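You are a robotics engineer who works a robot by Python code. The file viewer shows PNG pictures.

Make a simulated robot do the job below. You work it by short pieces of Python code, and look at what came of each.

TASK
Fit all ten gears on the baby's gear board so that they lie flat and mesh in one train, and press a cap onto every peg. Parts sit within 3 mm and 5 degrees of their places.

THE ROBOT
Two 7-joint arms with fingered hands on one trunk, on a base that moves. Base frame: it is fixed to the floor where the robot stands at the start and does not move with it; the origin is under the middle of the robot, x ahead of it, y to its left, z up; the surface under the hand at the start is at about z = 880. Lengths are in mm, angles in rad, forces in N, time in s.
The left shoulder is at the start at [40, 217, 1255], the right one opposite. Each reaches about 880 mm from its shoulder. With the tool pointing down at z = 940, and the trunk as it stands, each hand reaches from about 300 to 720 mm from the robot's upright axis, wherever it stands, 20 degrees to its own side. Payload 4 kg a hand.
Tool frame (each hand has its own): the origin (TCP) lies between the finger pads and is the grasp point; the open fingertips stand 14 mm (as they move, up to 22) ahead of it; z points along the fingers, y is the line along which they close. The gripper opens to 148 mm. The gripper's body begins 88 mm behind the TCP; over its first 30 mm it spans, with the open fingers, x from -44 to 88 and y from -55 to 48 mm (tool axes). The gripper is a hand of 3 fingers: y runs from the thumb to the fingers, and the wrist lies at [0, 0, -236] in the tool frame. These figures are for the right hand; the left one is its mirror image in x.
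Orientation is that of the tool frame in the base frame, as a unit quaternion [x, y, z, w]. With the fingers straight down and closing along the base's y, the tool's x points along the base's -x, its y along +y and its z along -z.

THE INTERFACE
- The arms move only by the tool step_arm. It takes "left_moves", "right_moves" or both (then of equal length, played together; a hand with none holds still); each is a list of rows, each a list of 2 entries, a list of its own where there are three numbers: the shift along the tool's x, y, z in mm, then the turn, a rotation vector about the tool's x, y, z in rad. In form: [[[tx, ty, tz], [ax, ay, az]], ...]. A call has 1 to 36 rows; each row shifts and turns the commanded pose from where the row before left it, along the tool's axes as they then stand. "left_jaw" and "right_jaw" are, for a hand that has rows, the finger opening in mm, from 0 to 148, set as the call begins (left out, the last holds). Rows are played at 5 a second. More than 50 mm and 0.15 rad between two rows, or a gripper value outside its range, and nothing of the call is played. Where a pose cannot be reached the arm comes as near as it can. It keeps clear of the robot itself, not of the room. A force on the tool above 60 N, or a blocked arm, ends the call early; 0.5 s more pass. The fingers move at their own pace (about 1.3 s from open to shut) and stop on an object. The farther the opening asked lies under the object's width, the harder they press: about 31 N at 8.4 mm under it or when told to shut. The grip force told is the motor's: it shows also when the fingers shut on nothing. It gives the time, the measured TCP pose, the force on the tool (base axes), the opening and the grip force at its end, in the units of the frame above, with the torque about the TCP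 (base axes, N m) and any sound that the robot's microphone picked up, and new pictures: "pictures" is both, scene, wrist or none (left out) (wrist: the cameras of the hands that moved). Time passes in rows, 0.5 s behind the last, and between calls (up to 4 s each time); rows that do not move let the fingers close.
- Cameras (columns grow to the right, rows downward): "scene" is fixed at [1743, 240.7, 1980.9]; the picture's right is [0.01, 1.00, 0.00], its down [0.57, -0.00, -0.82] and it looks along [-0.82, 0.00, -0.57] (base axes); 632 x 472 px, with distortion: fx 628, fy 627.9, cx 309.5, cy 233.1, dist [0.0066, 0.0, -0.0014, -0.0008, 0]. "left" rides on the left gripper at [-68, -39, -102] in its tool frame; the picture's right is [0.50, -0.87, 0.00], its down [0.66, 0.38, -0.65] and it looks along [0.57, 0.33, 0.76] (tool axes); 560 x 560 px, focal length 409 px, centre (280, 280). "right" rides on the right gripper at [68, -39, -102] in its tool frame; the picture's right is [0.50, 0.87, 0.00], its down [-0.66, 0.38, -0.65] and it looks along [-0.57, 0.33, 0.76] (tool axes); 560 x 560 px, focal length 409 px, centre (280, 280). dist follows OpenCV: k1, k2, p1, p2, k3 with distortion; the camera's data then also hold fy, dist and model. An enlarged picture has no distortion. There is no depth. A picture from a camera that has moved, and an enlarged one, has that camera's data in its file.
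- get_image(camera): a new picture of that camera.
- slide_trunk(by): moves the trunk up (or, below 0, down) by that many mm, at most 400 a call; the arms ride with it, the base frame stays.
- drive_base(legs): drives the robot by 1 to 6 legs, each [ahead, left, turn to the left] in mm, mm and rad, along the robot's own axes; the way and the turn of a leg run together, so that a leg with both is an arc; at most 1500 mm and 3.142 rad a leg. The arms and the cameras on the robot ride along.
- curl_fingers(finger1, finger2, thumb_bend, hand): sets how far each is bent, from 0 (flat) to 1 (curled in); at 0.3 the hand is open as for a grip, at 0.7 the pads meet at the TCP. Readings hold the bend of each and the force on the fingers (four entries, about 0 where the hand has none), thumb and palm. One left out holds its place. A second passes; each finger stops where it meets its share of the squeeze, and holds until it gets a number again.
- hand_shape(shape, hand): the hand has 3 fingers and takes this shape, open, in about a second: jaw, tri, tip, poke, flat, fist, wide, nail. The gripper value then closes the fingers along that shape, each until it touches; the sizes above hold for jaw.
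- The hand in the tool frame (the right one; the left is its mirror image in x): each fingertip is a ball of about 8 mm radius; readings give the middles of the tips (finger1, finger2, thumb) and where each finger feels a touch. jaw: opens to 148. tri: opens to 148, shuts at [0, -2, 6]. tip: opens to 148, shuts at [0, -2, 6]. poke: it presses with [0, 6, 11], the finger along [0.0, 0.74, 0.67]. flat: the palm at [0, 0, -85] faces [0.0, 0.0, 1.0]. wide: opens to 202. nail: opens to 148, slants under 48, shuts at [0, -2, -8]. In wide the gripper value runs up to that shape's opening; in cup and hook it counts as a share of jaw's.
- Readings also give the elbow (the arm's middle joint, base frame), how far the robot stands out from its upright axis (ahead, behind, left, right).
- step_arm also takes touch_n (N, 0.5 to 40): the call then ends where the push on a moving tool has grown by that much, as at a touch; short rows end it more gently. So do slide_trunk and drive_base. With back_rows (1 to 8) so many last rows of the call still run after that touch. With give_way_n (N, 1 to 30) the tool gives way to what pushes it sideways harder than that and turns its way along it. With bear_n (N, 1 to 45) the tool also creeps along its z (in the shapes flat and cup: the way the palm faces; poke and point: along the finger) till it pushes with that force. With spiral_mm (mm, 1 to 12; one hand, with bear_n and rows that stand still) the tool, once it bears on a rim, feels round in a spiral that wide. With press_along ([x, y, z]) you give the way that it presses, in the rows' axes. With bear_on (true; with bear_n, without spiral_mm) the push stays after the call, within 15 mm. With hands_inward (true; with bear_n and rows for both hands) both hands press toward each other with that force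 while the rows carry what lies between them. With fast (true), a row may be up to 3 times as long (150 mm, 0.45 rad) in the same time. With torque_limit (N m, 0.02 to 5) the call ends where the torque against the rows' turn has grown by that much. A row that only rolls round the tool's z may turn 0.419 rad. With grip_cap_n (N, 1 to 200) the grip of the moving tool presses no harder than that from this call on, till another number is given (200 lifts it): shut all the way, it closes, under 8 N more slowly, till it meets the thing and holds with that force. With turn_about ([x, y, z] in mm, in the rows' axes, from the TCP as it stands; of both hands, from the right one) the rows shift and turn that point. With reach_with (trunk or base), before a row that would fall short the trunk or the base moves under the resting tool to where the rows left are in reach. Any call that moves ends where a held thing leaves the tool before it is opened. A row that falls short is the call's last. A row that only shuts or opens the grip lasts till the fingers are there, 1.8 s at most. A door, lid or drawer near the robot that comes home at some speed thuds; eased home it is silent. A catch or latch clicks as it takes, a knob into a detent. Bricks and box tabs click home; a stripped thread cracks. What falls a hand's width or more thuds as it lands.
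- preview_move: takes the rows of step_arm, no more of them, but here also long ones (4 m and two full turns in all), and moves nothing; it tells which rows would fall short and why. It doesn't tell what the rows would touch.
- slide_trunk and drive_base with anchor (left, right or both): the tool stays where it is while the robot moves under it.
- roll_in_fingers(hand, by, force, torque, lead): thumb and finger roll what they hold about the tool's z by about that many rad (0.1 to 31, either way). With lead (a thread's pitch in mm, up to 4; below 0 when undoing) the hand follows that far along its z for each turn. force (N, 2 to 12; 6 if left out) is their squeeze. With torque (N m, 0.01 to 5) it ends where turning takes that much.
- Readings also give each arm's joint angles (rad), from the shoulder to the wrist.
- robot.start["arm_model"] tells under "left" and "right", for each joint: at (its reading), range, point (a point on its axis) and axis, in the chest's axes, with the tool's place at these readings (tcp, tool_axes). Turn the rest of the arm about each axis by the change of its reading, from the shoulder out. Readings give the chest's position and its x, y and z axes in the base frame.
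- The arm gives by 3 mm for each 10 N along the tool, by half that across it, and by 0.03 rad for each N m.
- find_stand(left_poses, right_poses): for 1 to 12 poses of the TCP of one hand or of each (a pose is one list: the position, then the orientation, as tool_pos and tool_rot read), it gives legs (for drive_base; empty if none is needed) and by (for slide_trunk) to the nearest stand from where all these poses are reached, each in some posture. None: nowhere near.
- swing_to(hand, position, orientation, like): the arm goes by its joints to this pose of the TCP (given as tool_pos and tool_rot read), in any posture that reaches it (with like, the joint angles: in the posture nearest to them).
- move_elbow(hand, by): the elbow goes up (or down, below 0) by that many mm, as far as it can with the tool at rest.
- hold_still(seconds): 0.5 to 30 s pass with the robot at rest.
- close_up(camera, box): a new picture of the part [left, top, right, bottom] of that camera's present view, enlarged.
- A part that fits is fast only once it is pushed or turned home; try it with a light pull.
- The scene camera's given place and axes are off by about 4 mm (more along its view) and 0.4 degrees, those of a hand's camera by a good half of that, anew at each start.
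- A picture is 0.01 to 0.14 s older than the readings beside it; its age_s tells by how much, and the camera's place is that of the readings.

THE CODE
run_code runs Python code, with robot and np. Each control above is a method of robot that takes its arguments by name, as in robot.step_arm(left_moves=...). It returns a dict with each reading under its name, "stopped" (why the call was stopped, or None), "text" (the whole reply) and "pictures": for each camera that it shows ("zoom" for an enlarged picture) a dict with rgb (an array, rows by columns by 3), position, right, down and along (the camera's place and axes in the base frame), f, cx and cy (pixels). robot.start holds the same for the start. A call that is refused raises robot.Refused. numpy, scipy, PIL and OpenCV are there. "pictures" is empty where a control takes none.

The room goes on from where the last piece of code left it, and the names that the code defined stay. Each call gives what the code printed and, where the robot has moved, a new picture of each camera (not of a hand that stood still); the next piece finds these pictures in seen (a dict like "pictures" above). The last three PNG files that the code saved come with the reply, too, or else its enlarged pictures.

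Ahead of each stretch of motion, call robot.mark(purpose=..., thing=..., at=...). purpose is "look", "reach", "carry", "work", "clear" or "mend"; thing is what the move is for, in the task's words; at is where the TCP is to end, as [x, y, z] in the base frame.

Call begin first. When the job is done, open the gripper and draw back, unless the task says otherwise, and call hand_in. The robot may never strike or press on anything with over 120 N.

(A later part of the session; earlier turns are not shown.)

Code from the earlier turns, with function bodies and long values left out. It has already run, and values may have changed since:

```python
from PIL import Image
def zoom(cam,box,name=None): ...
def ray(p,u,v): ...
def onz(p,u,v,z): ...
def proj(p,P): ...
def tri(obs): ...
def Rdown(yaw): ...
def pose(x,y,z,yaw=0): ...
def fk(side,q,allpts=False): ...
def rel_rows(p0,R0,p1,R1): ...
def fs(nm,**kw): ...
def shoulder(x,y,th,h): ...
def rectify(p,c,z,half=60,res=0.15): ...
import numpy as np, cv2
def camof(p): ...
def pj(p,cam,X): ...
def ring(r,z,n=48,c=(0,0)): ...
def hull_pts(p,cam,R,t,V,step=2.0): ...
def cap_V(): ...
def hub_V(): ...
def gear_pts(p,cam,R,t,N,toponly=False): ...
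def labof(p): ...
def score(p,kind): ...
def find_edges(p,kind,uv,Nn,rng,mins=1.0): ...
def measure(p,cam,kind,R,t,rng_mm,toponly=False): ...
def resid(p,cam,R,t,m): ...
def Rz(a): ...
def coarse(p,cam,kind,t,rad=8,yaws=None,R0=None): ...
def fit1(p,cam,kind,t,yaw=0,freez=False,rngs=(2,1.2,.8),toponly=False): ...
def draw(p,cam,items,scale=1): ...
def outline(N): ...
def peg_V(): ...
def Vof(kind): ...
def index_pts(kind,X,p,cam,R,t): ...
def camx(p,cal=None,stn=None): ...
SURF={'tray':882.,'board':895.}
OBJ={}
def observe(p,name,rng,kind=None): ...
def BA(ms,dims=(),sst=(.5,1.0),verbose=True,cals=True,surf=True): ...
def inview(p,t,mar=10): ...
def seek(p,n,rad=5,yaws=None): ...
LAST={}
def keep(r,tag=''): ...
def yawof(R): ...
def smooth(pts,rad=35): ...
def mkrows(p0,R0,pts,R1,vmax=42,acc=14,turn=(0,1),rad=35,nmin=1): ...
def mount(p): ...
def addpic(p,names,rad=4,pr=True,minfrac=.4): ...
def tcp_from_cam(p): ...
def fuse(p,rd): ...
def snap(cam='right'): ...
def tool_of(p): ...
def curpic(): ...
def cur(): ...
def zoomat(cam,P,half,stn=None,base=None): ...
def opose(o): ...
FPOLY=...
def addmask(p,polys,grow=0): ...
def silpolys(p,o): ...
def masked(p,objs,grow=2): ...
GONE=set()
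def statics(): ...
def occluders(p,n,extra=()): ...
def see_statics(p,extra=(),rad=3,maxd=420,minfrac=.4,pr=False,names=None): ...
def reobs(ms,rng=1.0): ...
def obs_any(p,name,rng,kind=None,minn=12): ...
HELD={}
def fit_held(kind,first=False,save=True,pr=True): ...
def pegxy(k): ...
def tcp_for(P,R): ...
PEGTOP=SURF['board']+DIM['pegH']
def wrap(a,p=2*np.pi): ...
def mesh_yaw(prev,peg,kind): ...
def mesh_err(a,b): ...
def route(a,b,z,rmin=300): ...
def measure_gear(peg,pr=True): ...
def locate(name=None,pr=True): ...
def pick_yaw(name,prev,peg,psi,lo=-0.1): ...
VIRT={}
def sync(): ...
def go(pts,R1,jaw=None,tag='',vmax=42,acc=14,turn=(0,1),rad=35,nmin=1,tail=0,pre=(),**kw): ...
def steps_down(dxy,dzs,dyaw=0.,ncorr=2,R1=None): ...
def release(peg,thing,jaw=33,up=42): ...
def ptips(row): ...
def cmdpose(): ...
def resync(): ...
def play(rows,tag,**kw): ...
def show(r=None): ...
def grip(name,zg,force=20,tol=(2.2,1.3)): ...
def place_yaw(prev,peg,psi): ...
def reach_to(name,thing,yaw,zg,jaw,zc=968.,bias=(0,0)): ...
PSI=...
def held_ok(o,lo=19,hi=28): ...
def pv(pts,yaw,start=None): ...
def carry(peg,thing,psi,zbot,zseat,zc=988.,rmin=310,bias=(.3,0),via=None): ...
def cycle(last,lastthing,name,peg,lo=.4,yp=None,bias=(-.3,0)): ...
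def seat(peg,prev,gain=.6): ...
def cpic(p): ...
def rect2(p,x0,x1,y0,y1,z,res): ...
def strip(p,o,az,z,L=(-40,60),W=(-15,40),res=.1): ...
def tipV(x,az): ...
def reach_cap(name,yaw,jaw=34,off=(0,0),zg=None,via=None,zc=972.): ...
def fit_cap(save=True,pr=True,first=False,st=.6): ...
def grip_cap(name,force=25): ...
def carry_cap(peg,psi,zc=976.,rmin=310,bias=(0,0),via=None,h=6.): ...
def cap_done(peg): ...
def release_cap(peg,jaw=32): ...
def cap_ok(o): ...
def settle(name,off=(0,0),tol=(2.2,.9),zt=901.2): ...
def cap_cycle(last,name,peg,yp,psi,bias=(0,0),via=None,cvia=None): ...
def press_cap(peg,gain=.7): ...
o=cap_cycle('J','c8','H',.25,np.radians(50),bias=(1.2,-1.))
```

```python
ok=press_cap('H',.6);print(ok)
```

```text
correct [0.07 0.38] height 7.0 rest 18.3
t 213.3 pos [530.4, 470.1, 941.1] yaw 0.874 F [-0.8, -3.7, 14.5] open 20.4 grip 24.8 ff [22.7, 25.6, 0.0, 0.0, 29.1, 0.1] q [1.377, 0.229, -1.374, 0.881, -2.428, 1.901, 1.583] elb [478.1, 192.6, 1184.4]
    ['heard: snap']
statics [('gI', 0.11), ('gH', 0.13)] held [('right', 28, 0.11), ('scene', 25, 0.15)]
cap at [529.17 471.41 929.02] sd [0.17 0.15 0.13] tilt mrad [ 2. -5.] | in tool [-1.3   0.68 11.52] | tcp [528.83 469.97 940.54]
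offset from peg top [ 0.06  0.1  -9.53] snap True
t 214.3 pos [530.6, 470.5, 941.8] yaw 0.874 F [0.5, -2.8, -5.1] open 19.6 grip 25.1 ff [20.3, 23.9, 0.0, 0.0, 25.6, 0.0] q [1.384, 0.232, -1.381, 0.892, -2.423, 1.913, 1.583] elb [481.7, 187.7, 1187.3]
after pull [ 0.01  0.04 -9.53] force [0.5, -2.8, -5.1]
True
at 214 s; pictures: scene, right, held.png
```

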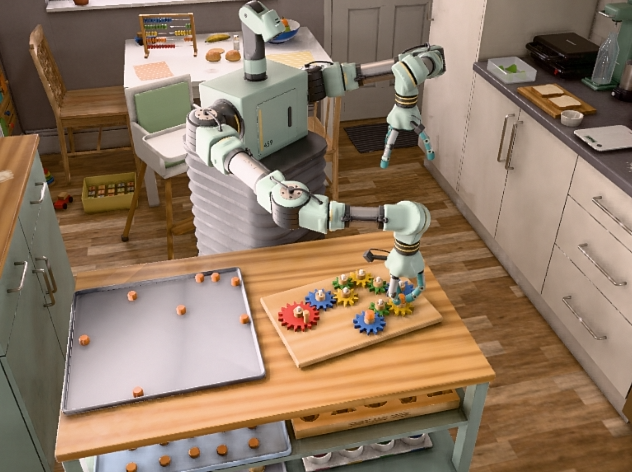

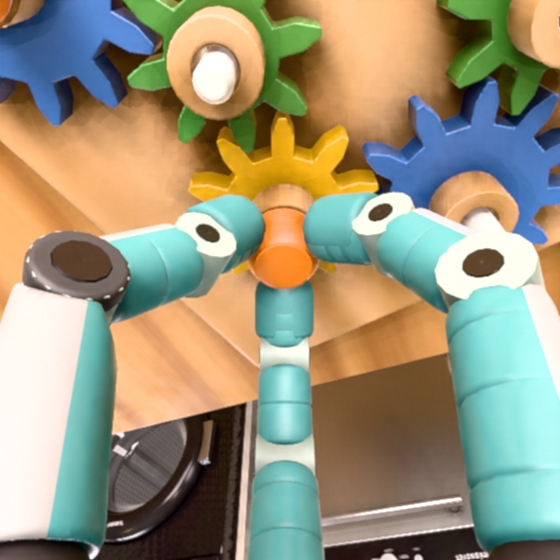

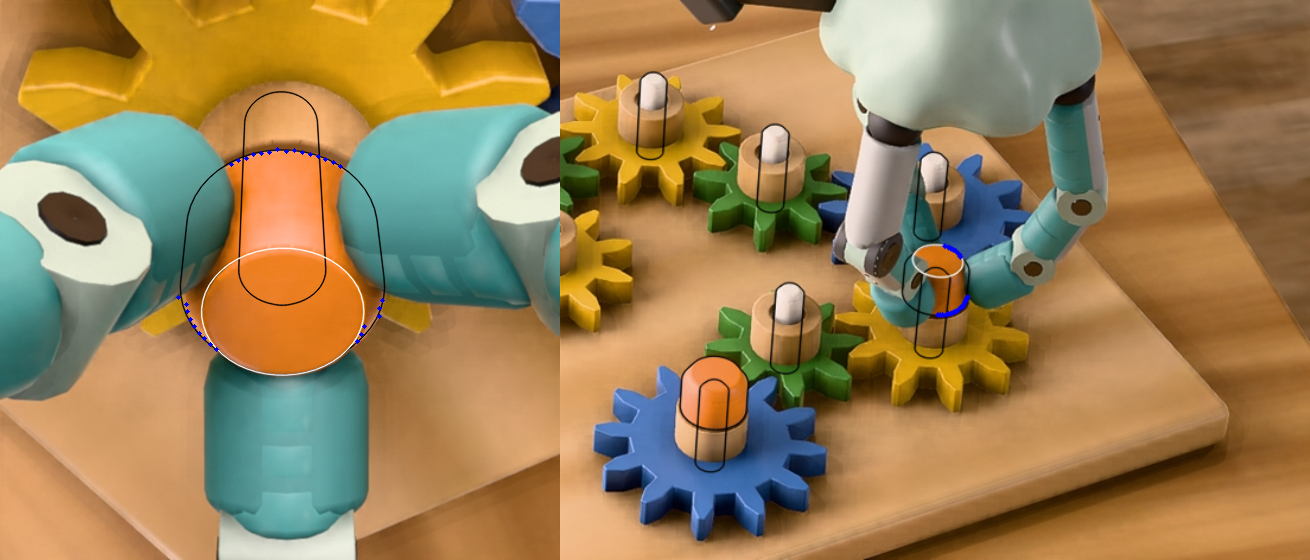

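```python
RIM={'c6':np.radians(103.6),'c2':np.radians(103.6),'c9':np.radians(13.6),'c0':np.radians(193.6),'c1':np.radians(193.6)}
def rimoff(n,dl): return -dl*np.array([np.cos(RIM[n]),np.sin(RIM[n])])
release_cap('H')
r=reach_cap('c6',np.radians(13.6),jaw=33,off=rimoff('c6',8.),zg=914.)
print('want',-rimoff('c6',8.))
```

```text
t 218.0 pos [531.0, 470.5, 970.2] yaw 0.875 F [0.1, -0.8, 0.0] open 33.3 grip 0.1 ff [0.0, 0.0, 0.0, 0.1, 0.0, 0.0] q [1.435, 0.248, -1.391, 0.922, -2.409, 1.962, 1.574] elb [483.4, 191.5, 1207.1]
t 221.3 pos [557.2, 64.1, 913.9] yaw 0.241 F [-0.6, 0.0, 0.8] open 33.9 grip 0.2 ff [0.0, 0.1, 0.1, 0.0, 0.0, 0.0] q [0.873, 1.384, -1.126, 2.105, -2.323, 1.705, 2.382] elb [525.1, -211.3, 1198.9]
seen [('c6', 0.11)] tcp [557.55  64.11 913.46] stn [ 0.62  0.35 -0.38  0.12 -0.27 -0.09]
   part - tcp [-1.85  7.91]
   actual-cmd [-0.03 -0.14 -0.54]
want [-1.88  7.78]
at 221 s; pictures: scene, right
```

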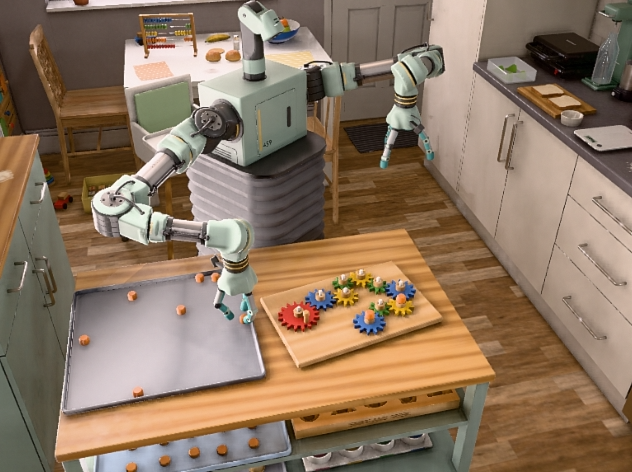

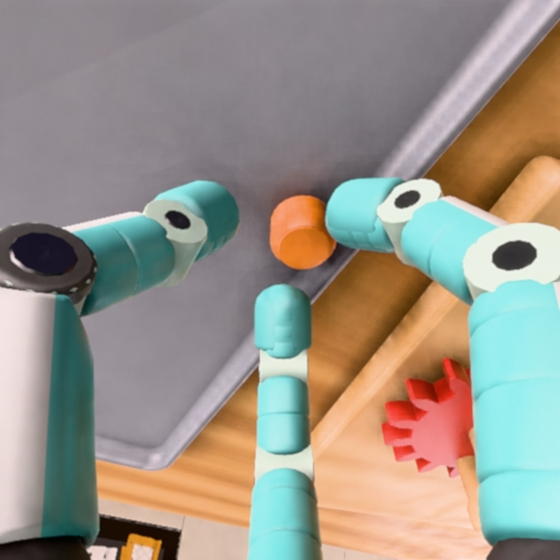

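```python
def down_rim(name,dl=8.,zt=901.1,gain=.7):
    t=cur()[0];d=pegxy(name)+rimoff(name,dl)-t[:2];H=t[2]-zt
    r=play(steps_down(d*gain,np.array([2,3,2.6,2,1.6,1.2])*H/12.4,ncorr=1),'down '+name,touch_n=2.5);locate(name);return r
r=down_rim('c6')
```

```text
t 223.0 pos [555.8, 64.0, 902.6] yaw 0.241 F [0.4, -0.3, 1.3] open 33.9 grip 0.1 ff [0.1, 0.1, 0.0, 0.0, 0.0, 0.0] q [0.846, 1.375, -1.134, 2.094, -2.334, 1.674, 2.398] elb [526.6, -212.3, 1195.4]
seen [('c6', 0.1)] tcp [556.65  64.49 901.78] stn [ 1.04  0.38 -0.21  0.17 -0.44 -0.2 ]
   part - tcp [-0.95  7.54]
at 223 s; pictures: scene, right
```

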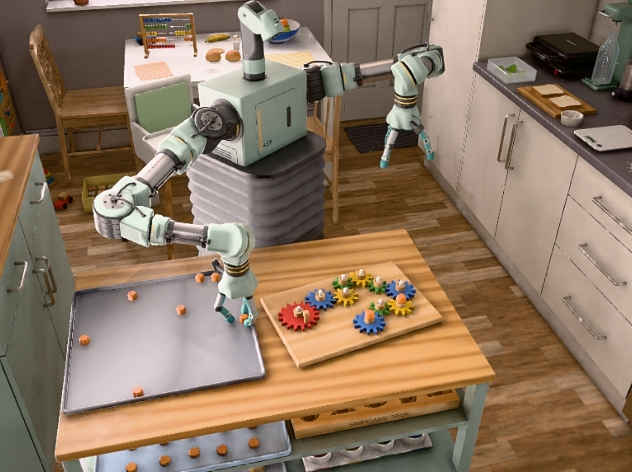

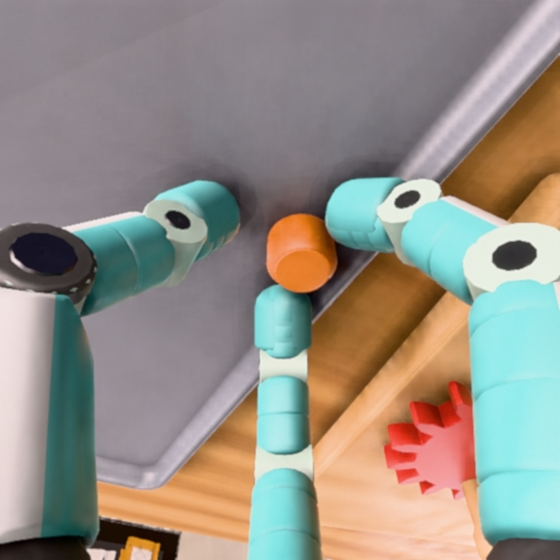

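```python
def grip_cap(name,force=25,dz=0.):
    o=OBJ[name];t,R=cur();rel=R.inv().apply(np.array([o['x'],o['y'],SURF['tray']+1.2])-t)
    r=play([[[0,0,dz],[0,0,0]],[[0,0,0],[0,0,0]]],'grip '+name,right_jaw=0,grip_cap_n=force);print('   tips',LAST['right_fingertips'],LAST.get('right_touch'))
    GONE.add(name);HELD.clear();print('   before',rel)
    tips=np.array(LAST['right_fingertips'])[:,:2]
    best=None
    for f in ([1.] if np.linalg.norm(rel[:2])<2.5 else np.linspace(0,1,6)):
        g=np.r_[rel[:2]*f+(1-f)*np.array([-.4,.8]),rel[2]]
        if np.linalg.norm(rel[:2])>=2.5:
            p=curpic();t,R=tool_of(p);b=coarse(p,camx(p),'cap',t+R.apply(g),1)
            if best is None or b[0]>best[0]: best=(b[0],R.inv().apply(b[1]-t))
        else: best=(0,g)
    HELD.update(t=best[1],yaw=0.,kind='cap')
    return fit_cap(first=True)
o=grip_cap('c6')
```

```text
t 225.0 pos [557.6, 63.0, 902.1] yaw 0.241 F [0.7, -1.2, 0.0] open 11.7 grip 24.6 ff [0.2, 0.0, 0.0, 0.0, 0.0, 0.1] q [0.846, 1.375, -1.134, 2.094, -2.334, 1.674, 2.398] elb [526.6, -212.3, 1195.4]
   tips [[9.6, 4.3, 1.0], [-10.7, 3.5, 1.3], [0.4, 2.2, -0.1]] None
   before [-0.85  7.54 13.58]
Traceback (most recent call last):
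  File "code67", line 16, in <module>
    o=grip_cap('c6')
  File "code67", line 15, in grip_cap
    return fit_cap(first=True)
ValueError: need at least one array to concatenate
at 225 s; pictures: scene, right, 500_zoom.png, 501_zoom.png
```

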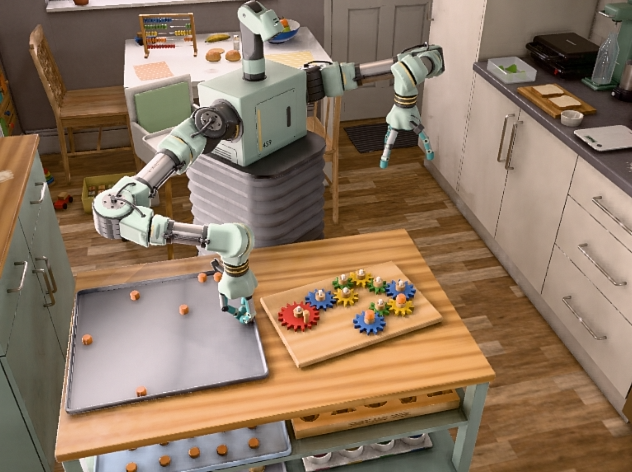

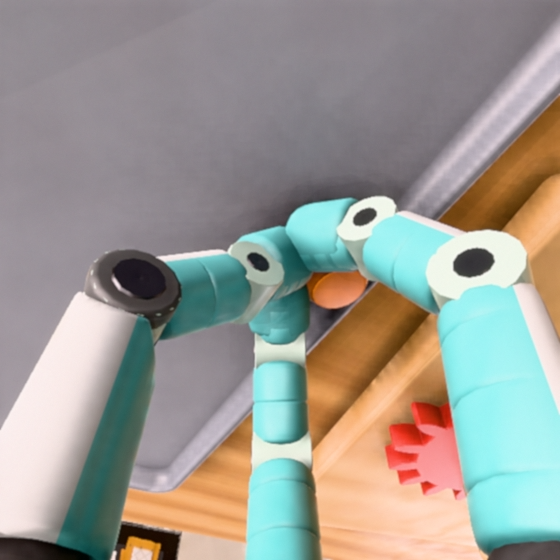

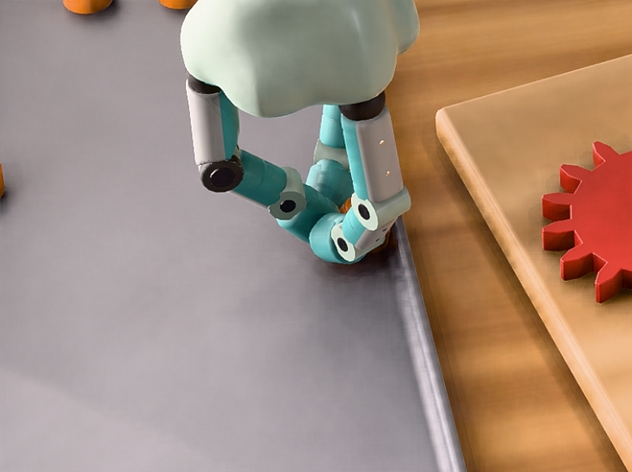

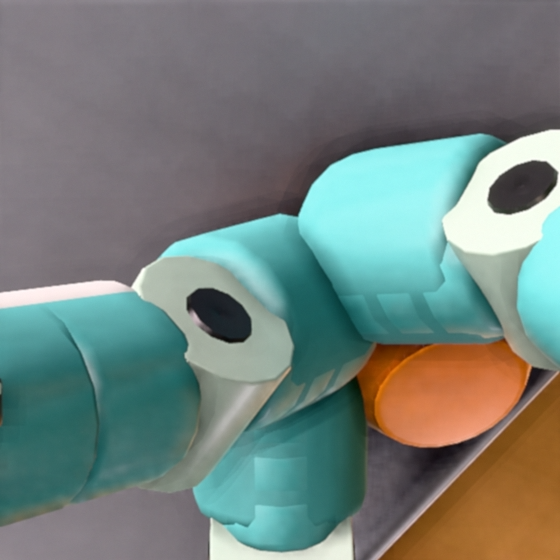

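```python
GONE.discard('c6')
def recap(names,rad=14):
    sp=snap('scene')
    for n in names:
        o=OBJ[n];zs=zoomat('scene',opose(o)[1],100,base=sp)
        b=coarse(zs,camx(zs),'cap',opose(o)[1],rad);f=fit1(zs,camx(zs),'cap',b[1])
        if f is None: print(n,'not seen');continue
        print(n,'moved',(f['t'][:2]-pegxy(n)).round(1),'now',f['t'][:2].round(1),'rms',round(f['rms'],2),f['n'],f['of'])
        if f['rms']<.35 and f['n']>.45*f['of']: o.update(x=f['t'][0],y=f['t'][1])
OLD={n:pegxy(n) for n in ['c0','c1','c2','c3','c4','c6','c7','c9']}
recap(['c0','c1','c2','c3','c4','c7','c9'])
p=curpic();zh=zoom('right',[250,200,450,400]);zh['cam']='right';zh['stn']=p['stn'];zh['_c']=p['_c']
t,R=tool_of(p);print('tcp',t)
b=coarse(zh,camx(zh),'cap',np.r_[pegxy('c6')+[-2,10],SURF['tray']],8);print(b)
sp=snap('scene');zs=zoomat('scene',[555,80,895],60,base=sp)
Image.fromarray(np.hstack([draw(zh,camx(zh),[('cap',np.eye(3),b[1])])[:472],draw(zs,camx(zs),[('cap',np.eye(3),b[1])])])).save('a.png')
p=zoom('scene',[50,255,280,425]);p['cam']='scene';p['stn']=None
im=rect2(p,320.,880.,-420.,170.,896.5,.6);Image.fromarray(im).save('b.png')
```

```text
c0 moved [-1.7  6.9] now [387.6 -57.9] rms 0.15 81 82
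c1 moved [-1.7  6.8] now [384.3 -15.2] rms 0.22 69 82
c2 moved [-12.6   1. ] now [393.3  36.3] rms 0.41 10 81
c3 moved [-1.3  6.8] now [ 461.9 -227.1] rms 0.19 83 85
c4 moved [-1.3  6.9] now [519.4 -87.4] rms 0.13 84 84
c7 moved [-1.4  6.4] now [ 628.5 -306.4] rms 0.11 87 89
c9 moved [-1.5  6.7] now [ 793.8 -138.4] rms 0.13 69 89
tcp [557.31  63.41 902.16]
(np.float32(12.016149), array([553.7 ,  84.02, 887.  ]), 0)
at 225 s; pictures: a.png, b.png
```

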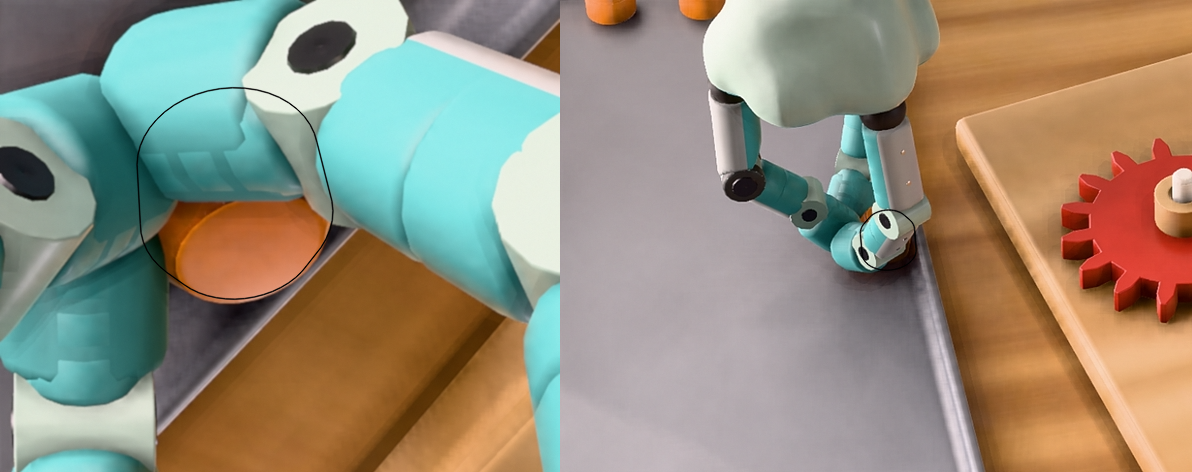

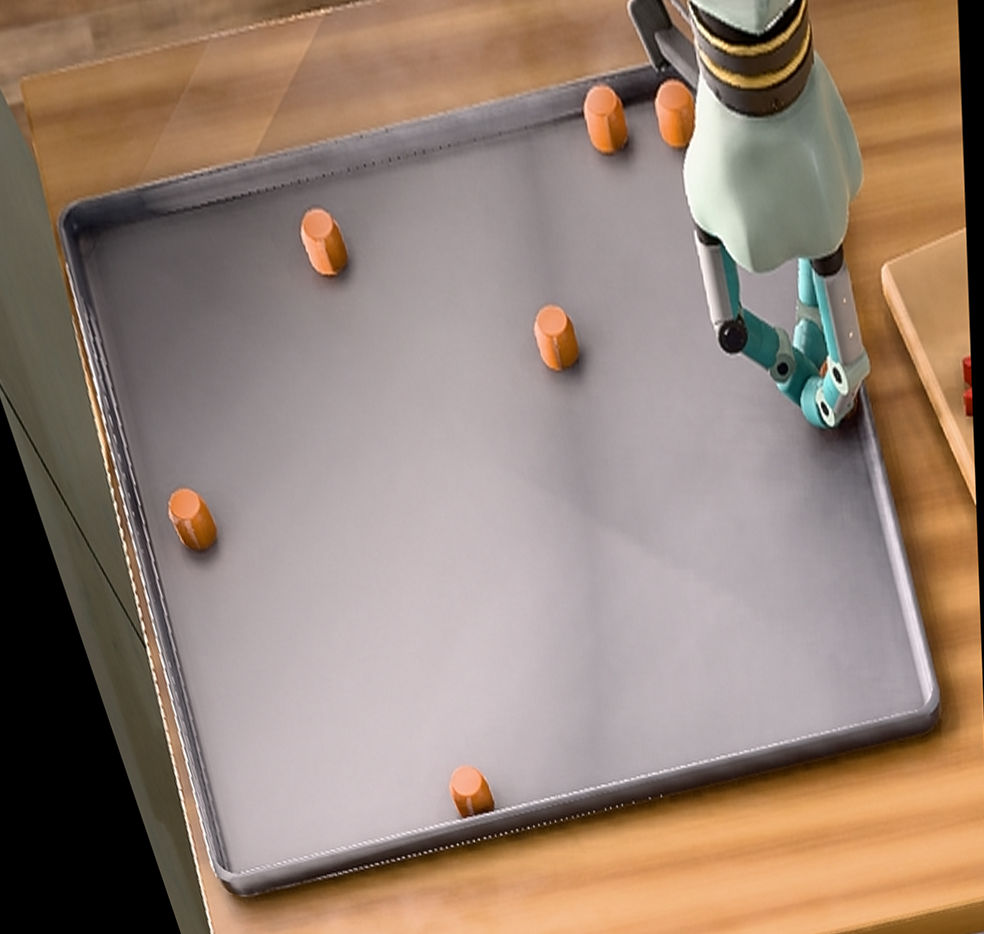

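```python
OBJ['c6'].update(x=553.4,y=84.2);OBJ['c2'].update(x=OLD['c2'][0]-1.7,y=OLD['c2'][1]+6.9)
p0=VIRT['p'];T=np.r_[pegxy('c6'),922.]
robot.mark(purpose='mend',thing='cap',at=[float(a) for a in T])
r=go([[p0[0],p0[1],922.],T],VIRT['R'],tag='lift off c6',vmax=12,acc=7,rad=8)
p=curpic();t,R=tool_of(p);print(t,LAST['right_fingertips'])
sp=snap('scene');zs=zoomat('scene',[555,80,895],60,base=sp)
b=coarse(zs,camx(zs),'cap',opose(OBJ['c6'])[1],3);f=fit1(zs,camx(zs),'cap',b[1]);print(f['t'],f['n'],f['of'],f['rms'])
zh=zoomat('right',np.r_[pegxy('c6'),895],40,base=p)
b=coarse(zh,camx(zh),'cap',opose(OBJ['c6'])[1],3);f2=fit1(zh,camx(zh),'cap',b[1]);print(f2['t'],f2['n'],f2['of'],f2['rms'])
Image.fromarray(np.hstack([draw(zh,camx(zh),[('cap',np.eye(3),f2['t'])])[:472],draw(zs,camx(zs),[('cap',np.eye(3),f['t'])])])).save('a.png')
```

```text
t 226.0 pos [557.7, 65.1, 907.7] yaw 0.241 F [0.5, -1.0, 0.4] open 1.1 grip 1.6 ff [1.2, 0.8, 0.1, 0.1, 0.0, 0.1] q [0.853, 1.377, -1.127, 2.096, -2.33, 1.686, 2.391] elb [522.5, -211.9, 1200.2]
    ['stopped in row 3 (right hand): the held thing left the tool; the commanded pose is now the measured one']
[557.24  64.61 906.53] [[7.8, 3.7, 6.7], [-9.2, 4.4, 6.7], [0.4, -8.6, 5.9]]
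[552.11  83.04 887.  ] 26 82 0.2812276926612552
Traceback (most recent call last):
  File "code69", line 10, in <module>
    b=coarse(zh,camx(zh),'cap',opose(OBJ['c6'])[1],3);f2=fit1(zh,camx(zh),'cap',b[1]);print(f2['t'],f2['n'],f2['of'],f2['rms'])
                                                                                            ~~^^^^^
TypeError: 'NoneType' object is not subscriptable
at 226 s; pictures: scene, right, 527_zoom.png, 528_zoom.png
```

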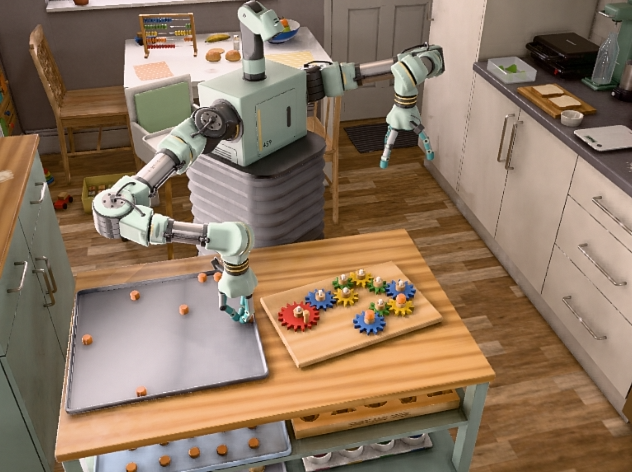

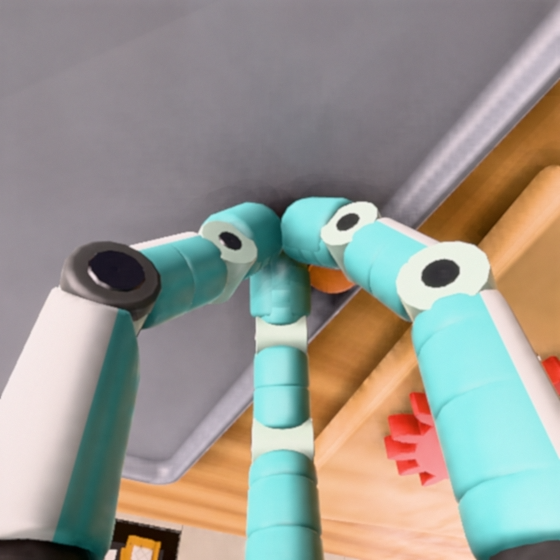

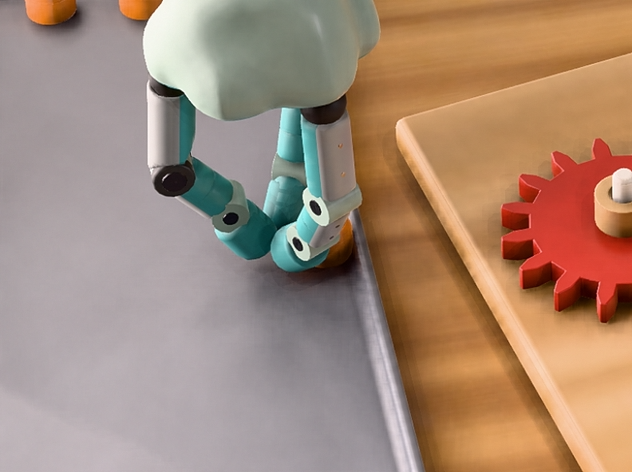

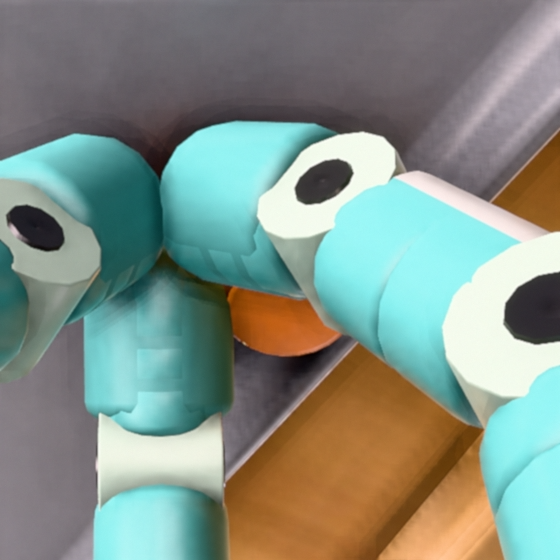

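```python
OBJ['c6'].update(x=553.0,y=83.8)
p0=VIRT['p'];T=np.r_[pegxy('c6'),922.]
r=go([[p0[0],p0[1],922.],T],np.radians(13.6),tag='over c6',vmax=12,acc=7,rad=8)
p=curpic();t,R=tool_of(p);print(t,LAST['right_fingertips'])
sp=snap('scene');zs=zoomat('scene',[555,80,895],60,base=sp)
b=coarse(zs,camx(zs),'cap',opose(OBJ['c6'])[1],3);f=fit1(zs,camx(zs),'cap',b[1]);print(f['t'],f['n'],f['of'],f['rms'])
zh=zoomat('right',np.r_[pegxy('c6'),895],40,base=p)
b=coarse(zh,camx(zh),'cap',opose(OBJ['c6'])[1],3);f2=fit1(zh,camx(zh),'cap',b[1]) or dict(t=b[1],n=0);print(f2['t'],f2['n'])
Image.fromarray(np.hstack([draw(zh,camx(zh),[('cap',np.eye(3),f2['t'])])[:472],draw(zs,camx(zs),[('cap',np.eye(3),f['t'])])])).save('a.png')
```

```text
t 227.3 pos [553.1, 85.0, 921.7] yaw 0.241 F [0.2, 0.2, -0.4] open 0.0 grip 25.5 ff [0.0, 0.0, 0.1, 0.0, 0.0, 0.1] q [0.908, 1.33, -1.114, 2.107, -2.356, 1.785, 2.389] elb [532.7, -197.4, 1189.8]
[552.49  84.68 921.34] [[4.8, 2.7, 4.9], [-4.8, 3.0, 4.6], [0.6, -6.4, 5.0]]
[551.98  82.97 887.  ] 48 82 0.17369255988531354
[551.99  82.98 887.  ] 43
at 227 s; pictures: scene, right, a.png
```

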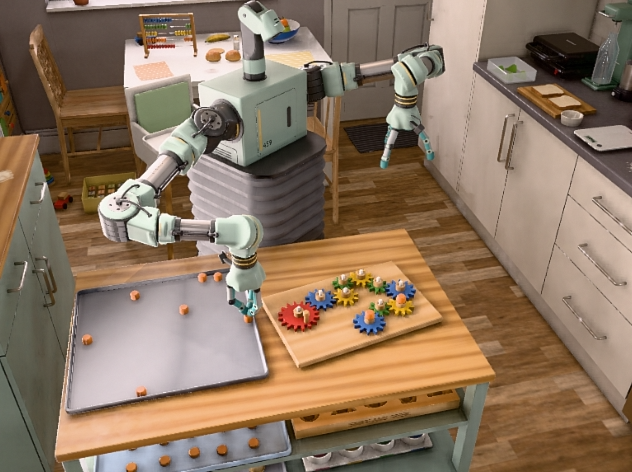

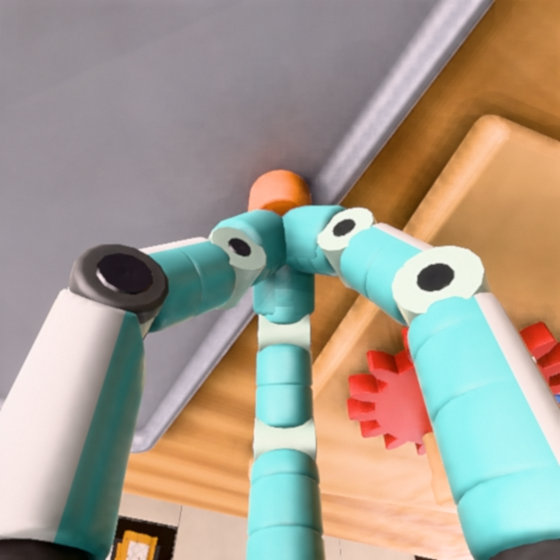

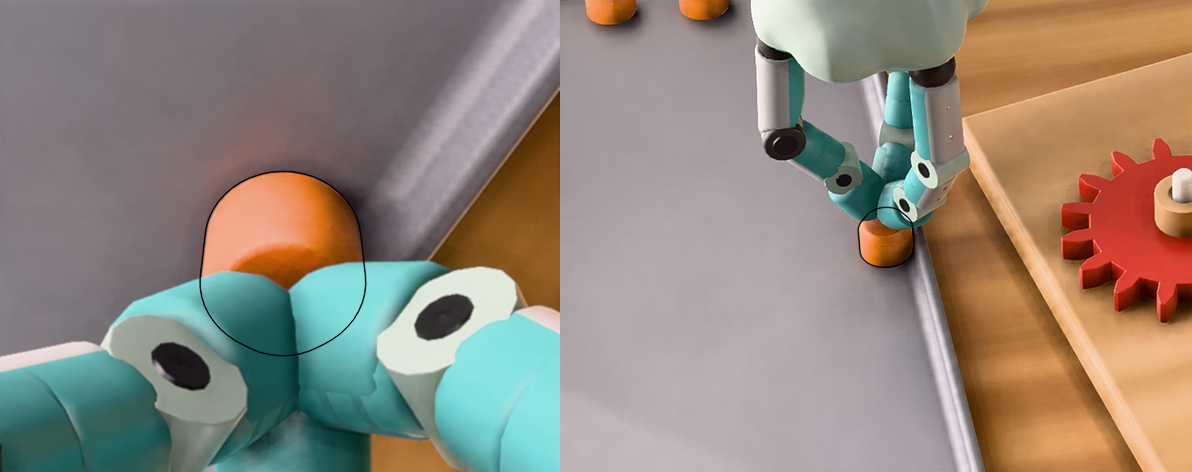

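```python
OBJ['c6'].update(x=552.0,y=83.0);locate('c6')
def rake(name,dist,zt=910.2,gain=.7,jaw=19):
    t=cur()[0];d=(pegxy(name)-t[:2])*gain;H=t[2]-zt;n=rimoff(name,1.)
    p0,R0=VIRT['p'],VIRT['R'];P=[p0]
    for f,dz in zip([1,1,1,1],np.cumsum([.2,.35,.3,.15])*H): P.append(np.r_[p0[:2]+d*f,p0[2]-dz])
    for s in np.array([.08,.28,.55,.82,1.])*dist: P.append(np.r_[p0[:2]+d+n*s,p0[2]-H])
    rows=[rel_rows(a,R0,b,R0) for a,b in zip(P,P[1:])]
    r=play(rows,'rake '+name,right_jaw=jaw,touch_n=4)
    p=curpic();addmask(p,FPOLY);t,R=tool_of(p);sp=snap('scene');g=np.r_[t[:2]-n*1.5,SURF['tray']]
    zs=zoomat('scene',g,60,base=sp);zh=zoomat('right',g+[0,0,8],40,base=p)
    b=coarse(zs,camx(zs),'cap',g,5);f=fit1(zs,camx(zs),'cap',b[1]) or dict(t=b[1],n=0)
    b=coarse(zh,camx(zh),'cap',g,5);f2=fit1(zh,camx(zh),'cap',b[1]) or dict(t=b[1],n=0)
    print('tcp',t,'cap (scene)',f['t'],f['n'],'(hand)',f2['t'],f2['n'],'slid',(f2['t'][:2]-pegxy(name))@n)
    Image.fromarray(np.hstack([draw(zh,camx(zh),[('cap',np.eye(3),f2['t'])])[:472],draw(zs,camx(zs),[('cap',np.eye(3),f['t'])])])).save('a.png')
    return f,f2
robot.mark(purpose='mend',thing='cap',at=[*map(float,pegxy('c6')+rimoff('c6',17)),910.])
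f,f2=rake('c6',17.)
```

```text
seen [('c6', 0.05)] tcp [552.34  84.88 921.45] stn [-0.14  0.18  0.11  0.12  0.07  0.08]
   part - tcp [-0.34 -1.88]
t 229.6 pos [556.1, 65.7, 910.9] yaw 0.241 F [0.9, 0.3, 0.4] open 18.5 grip 0.1 ff [0.2, 0.2, 0.1, 0.0, 0.0, 0.0] q [0.853, 1.375, -1.114, 2.103, -2.334, 1.703, 2.389] elb [525.9, -207.5, 1193.1]
tcp [555.63  65.73 910.36] cap (scene) [554.86  71.29 887.  ] 34 (hand) [554.29  70.62 887.  ] 47 slid 12.57403648852336
at 230 s; pictures: scene, right, a.png
```

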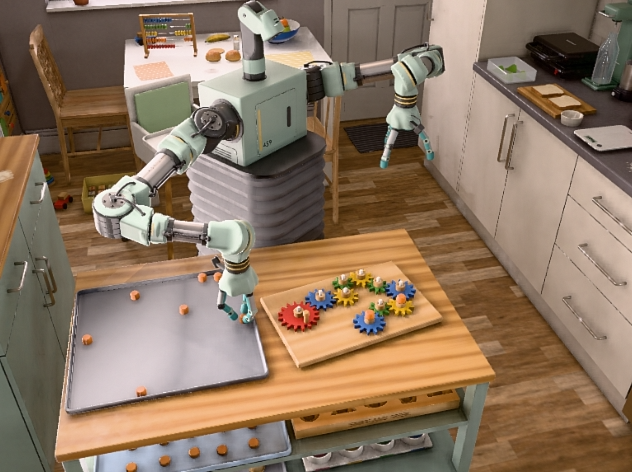

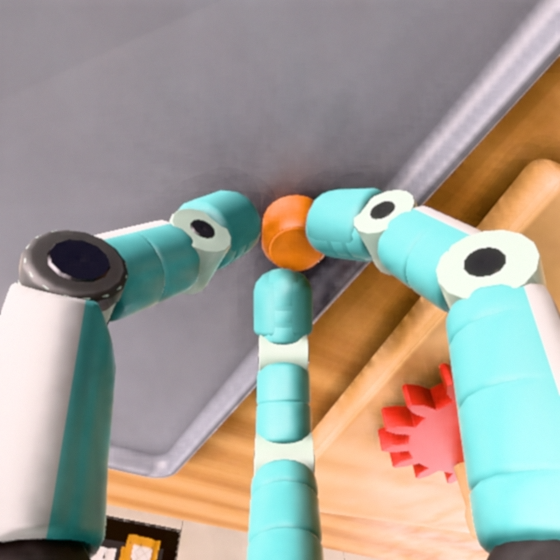

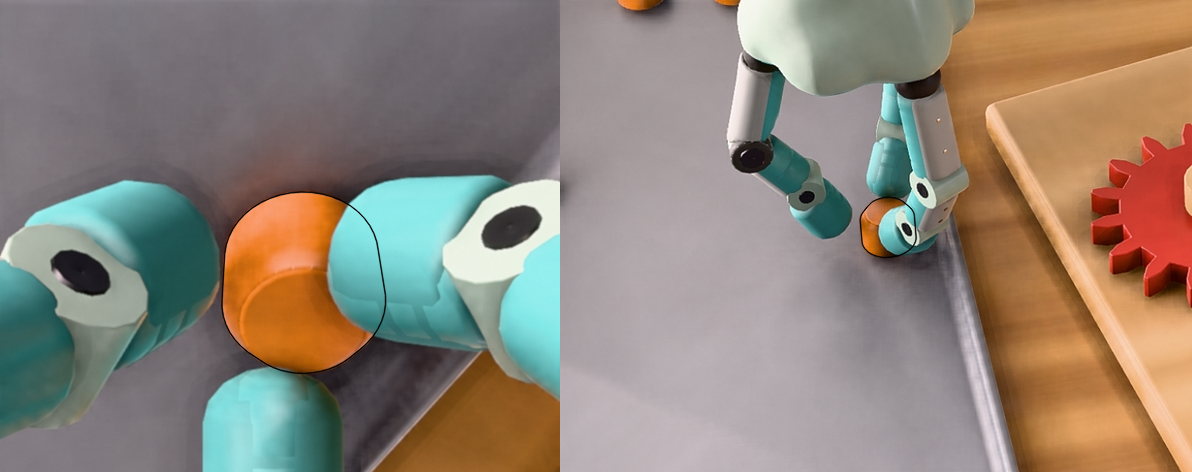

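```python
OBJ['c6'].update(x=554.55,y=70.95)
def after_rake(name,dl=.8,zt=901.1,gain=.85):
    t=cur()[0];d=(pegxy(name)+rimoff(name,dl)-t[:2])*gain;H=t[2]-zt
    r=play(steps_down(d,np.array([.05,.25,.33,.24,.13])*H,ncorr=2),'down '+name,right_jaw=32,touch_n=2.5);locate(name);return r
r=after_rake('c6')
t=cur()[0]
if np.linalg.norm(pegxy('c6')-t[:2])<2.2 and t[2]<902.2:
    o=grip_cap('c6');print(cap_ok(o))
```

```text
t 231.1 pos [555.8, 69.4, 901.3] yaw 0.241 F [0.3, -0.3, 0.1] open 31.6 grip 0.0 ff [0.1, 0.0, 0.0, 0.0, 0.1, 0.0] q [0.84, 1.358, -1.119, 2.093, -2.347, 1.691, 2.402] elb [525.9, -204.9, 1189.5]
seen [('c6', 0.09)] tcp [555.38  70.02 900.52] stn [-0.45  0.57 -0.39  0.21  0.33  0.26]
   part - tcp [-0.83  0.93]
t 232.4 pos [555.6, 69.5, 901.3] yaw 0.241 F [-0.4, 0.3, 0.3] open 18.5 grip 24.8 ff [23.5, 23.8, 0.0, 0.1, 23.3, 0.0] q [0.84, 1.356, -1.121, 2.093, -2.347, 1.689, 2.402] elb [527.3, -206.8, 1190.5]
   tips [[13.3, 7.8, 4.6], [-13.5, 9.0, 5.0], [0.2, -14.3, 4.4]] [[9.9, 6.5, 5.2], [-10.6, 5.7, 5.2], [0.0, -9.2, 4.4]]
   before [ 0.59  1.11 12.32]
statics [] held [('right', 30, 0.05), ('scene', 16, 0.03)]
cap at [554.96  71.34 888.5 ] sd [0.57 0.21 0.5 ] tilt mrad [-2.  3.] | in tool [ 0.5   1.55 12.25] | tcp [555.81  69.96 900.75]
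True
at 232 s; pictures: scene, right, held.png
```

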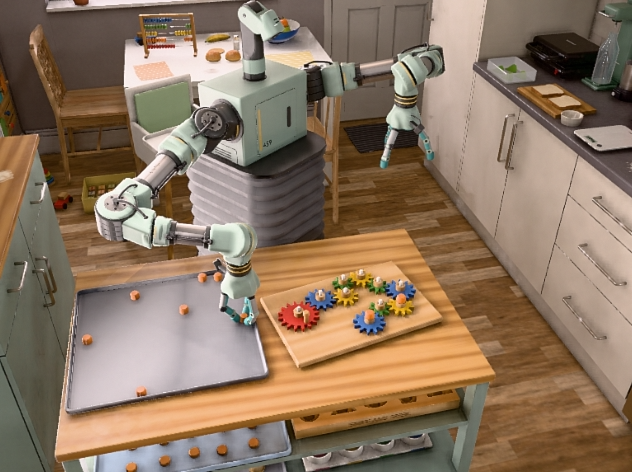

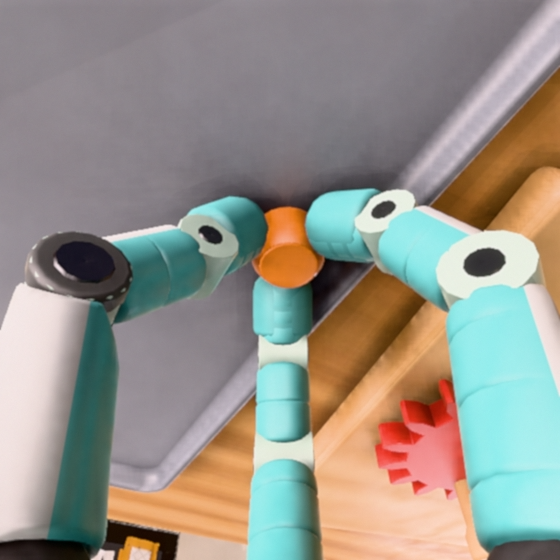

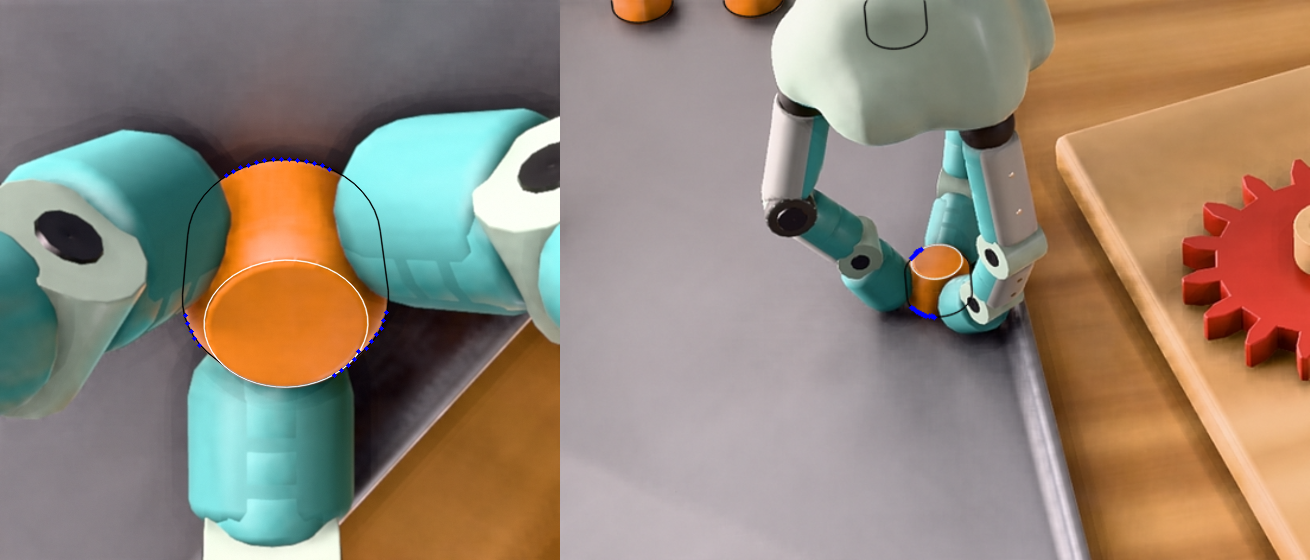

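```python
o=carry_cap('I',PSI['I'],bias=(.8,-.4),h=7.)
```

```text
t 236.5 pos [541.7, 415.7, 957.1] yaw 0.247 F [-0.8, -0.4, 0.3] open 18.5 grip 25.0 ff [24.0, 25.2, 0.0, 0.0, 21.1, 0.1] q [1.339, 0.421, -1.293, 1.204, -2.517, 2.039, 2.244] elb [516.9, 131.7, 1179.6]
statics [('gJ', 0.28), ('gI', 0.16), ('kH', 0.16)] held [('right', 31, 0.06), ('scene', 18, 0.13)]
cap at [538.61 416.99 943.75] sd [0.18 0.17 0.12] tilt mrad [-9. -7.] | in tool [-0.13  1.78 12.73] | tcp [538.98 415.25 956.47]
offset from peg top [ 1.53 -1.1   5.2 ] actual-cmd [ 0.23 -1.06 -1.32]
at 237 s; pictures: scene, right, held.png
```

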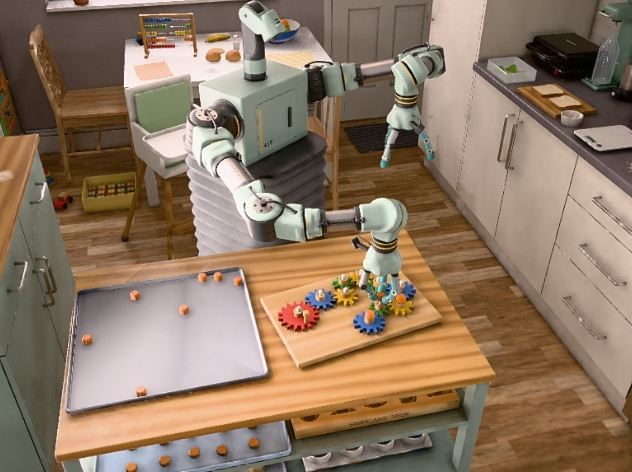

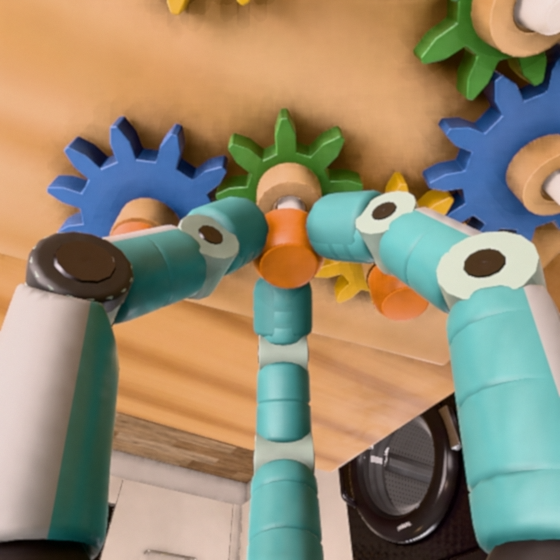

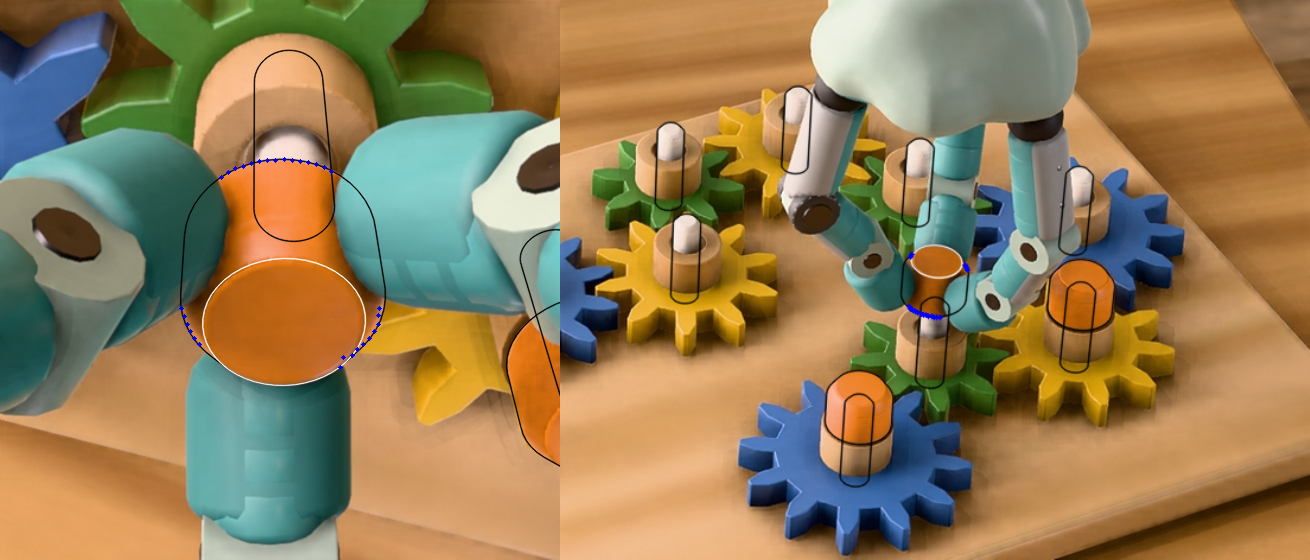

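```python
ok=press_cap('I',.8);print(ok)
```

```text
correct [-1.23  0.88] height 5.2 rest 20.2
t 239.7 pos [538.1, 416.6, 941.2] yaw 0.244 F [0.2, -2.4, 17.1] open 18.9 grip 25.1 ff [27.6, 27.7, 0.0, 0.0, 24.3, 0.0] q [1.306, 0.412, -1.286, 1.189, -2.525, 1.998, 2.255] elb [513.0, 132.3, 1167.6]
    ['heard: snap']
statics [('gJ', 0.17), ('kH', 0.25)] held [('right', 27, 0.06), ('scene', 19, 0.07)]
cap at [537.14 418.05 928.84] sd [0.18 0.17 0.12] tilt mrad [-9. -9.] | in tool [-0.05  1.78 11.27] | tcp [537.52 416.24 940.1 ]
offset from peg top [ 0.06 -0.03 -9.7 ] snap True
t 240.9 pos [539.0, 416.5, 942.7] yaw 0.249 F [0.7, 0.4, -4.4] open 18.6 grip 24.8 ff [24.9, 25.8, 0.0, 0.1, 19.9, 0.1] q [1.314, 0.415, -1.293, 1.199, -2.522, 2.012, 2.258] elb [514.4, 134.4, 1171.5]
after pull [ 0.04 -0.1  -9.66] force [0.7, 0.4, -4.4]
True
at 241 s; pictures: scene, right, held.png
```

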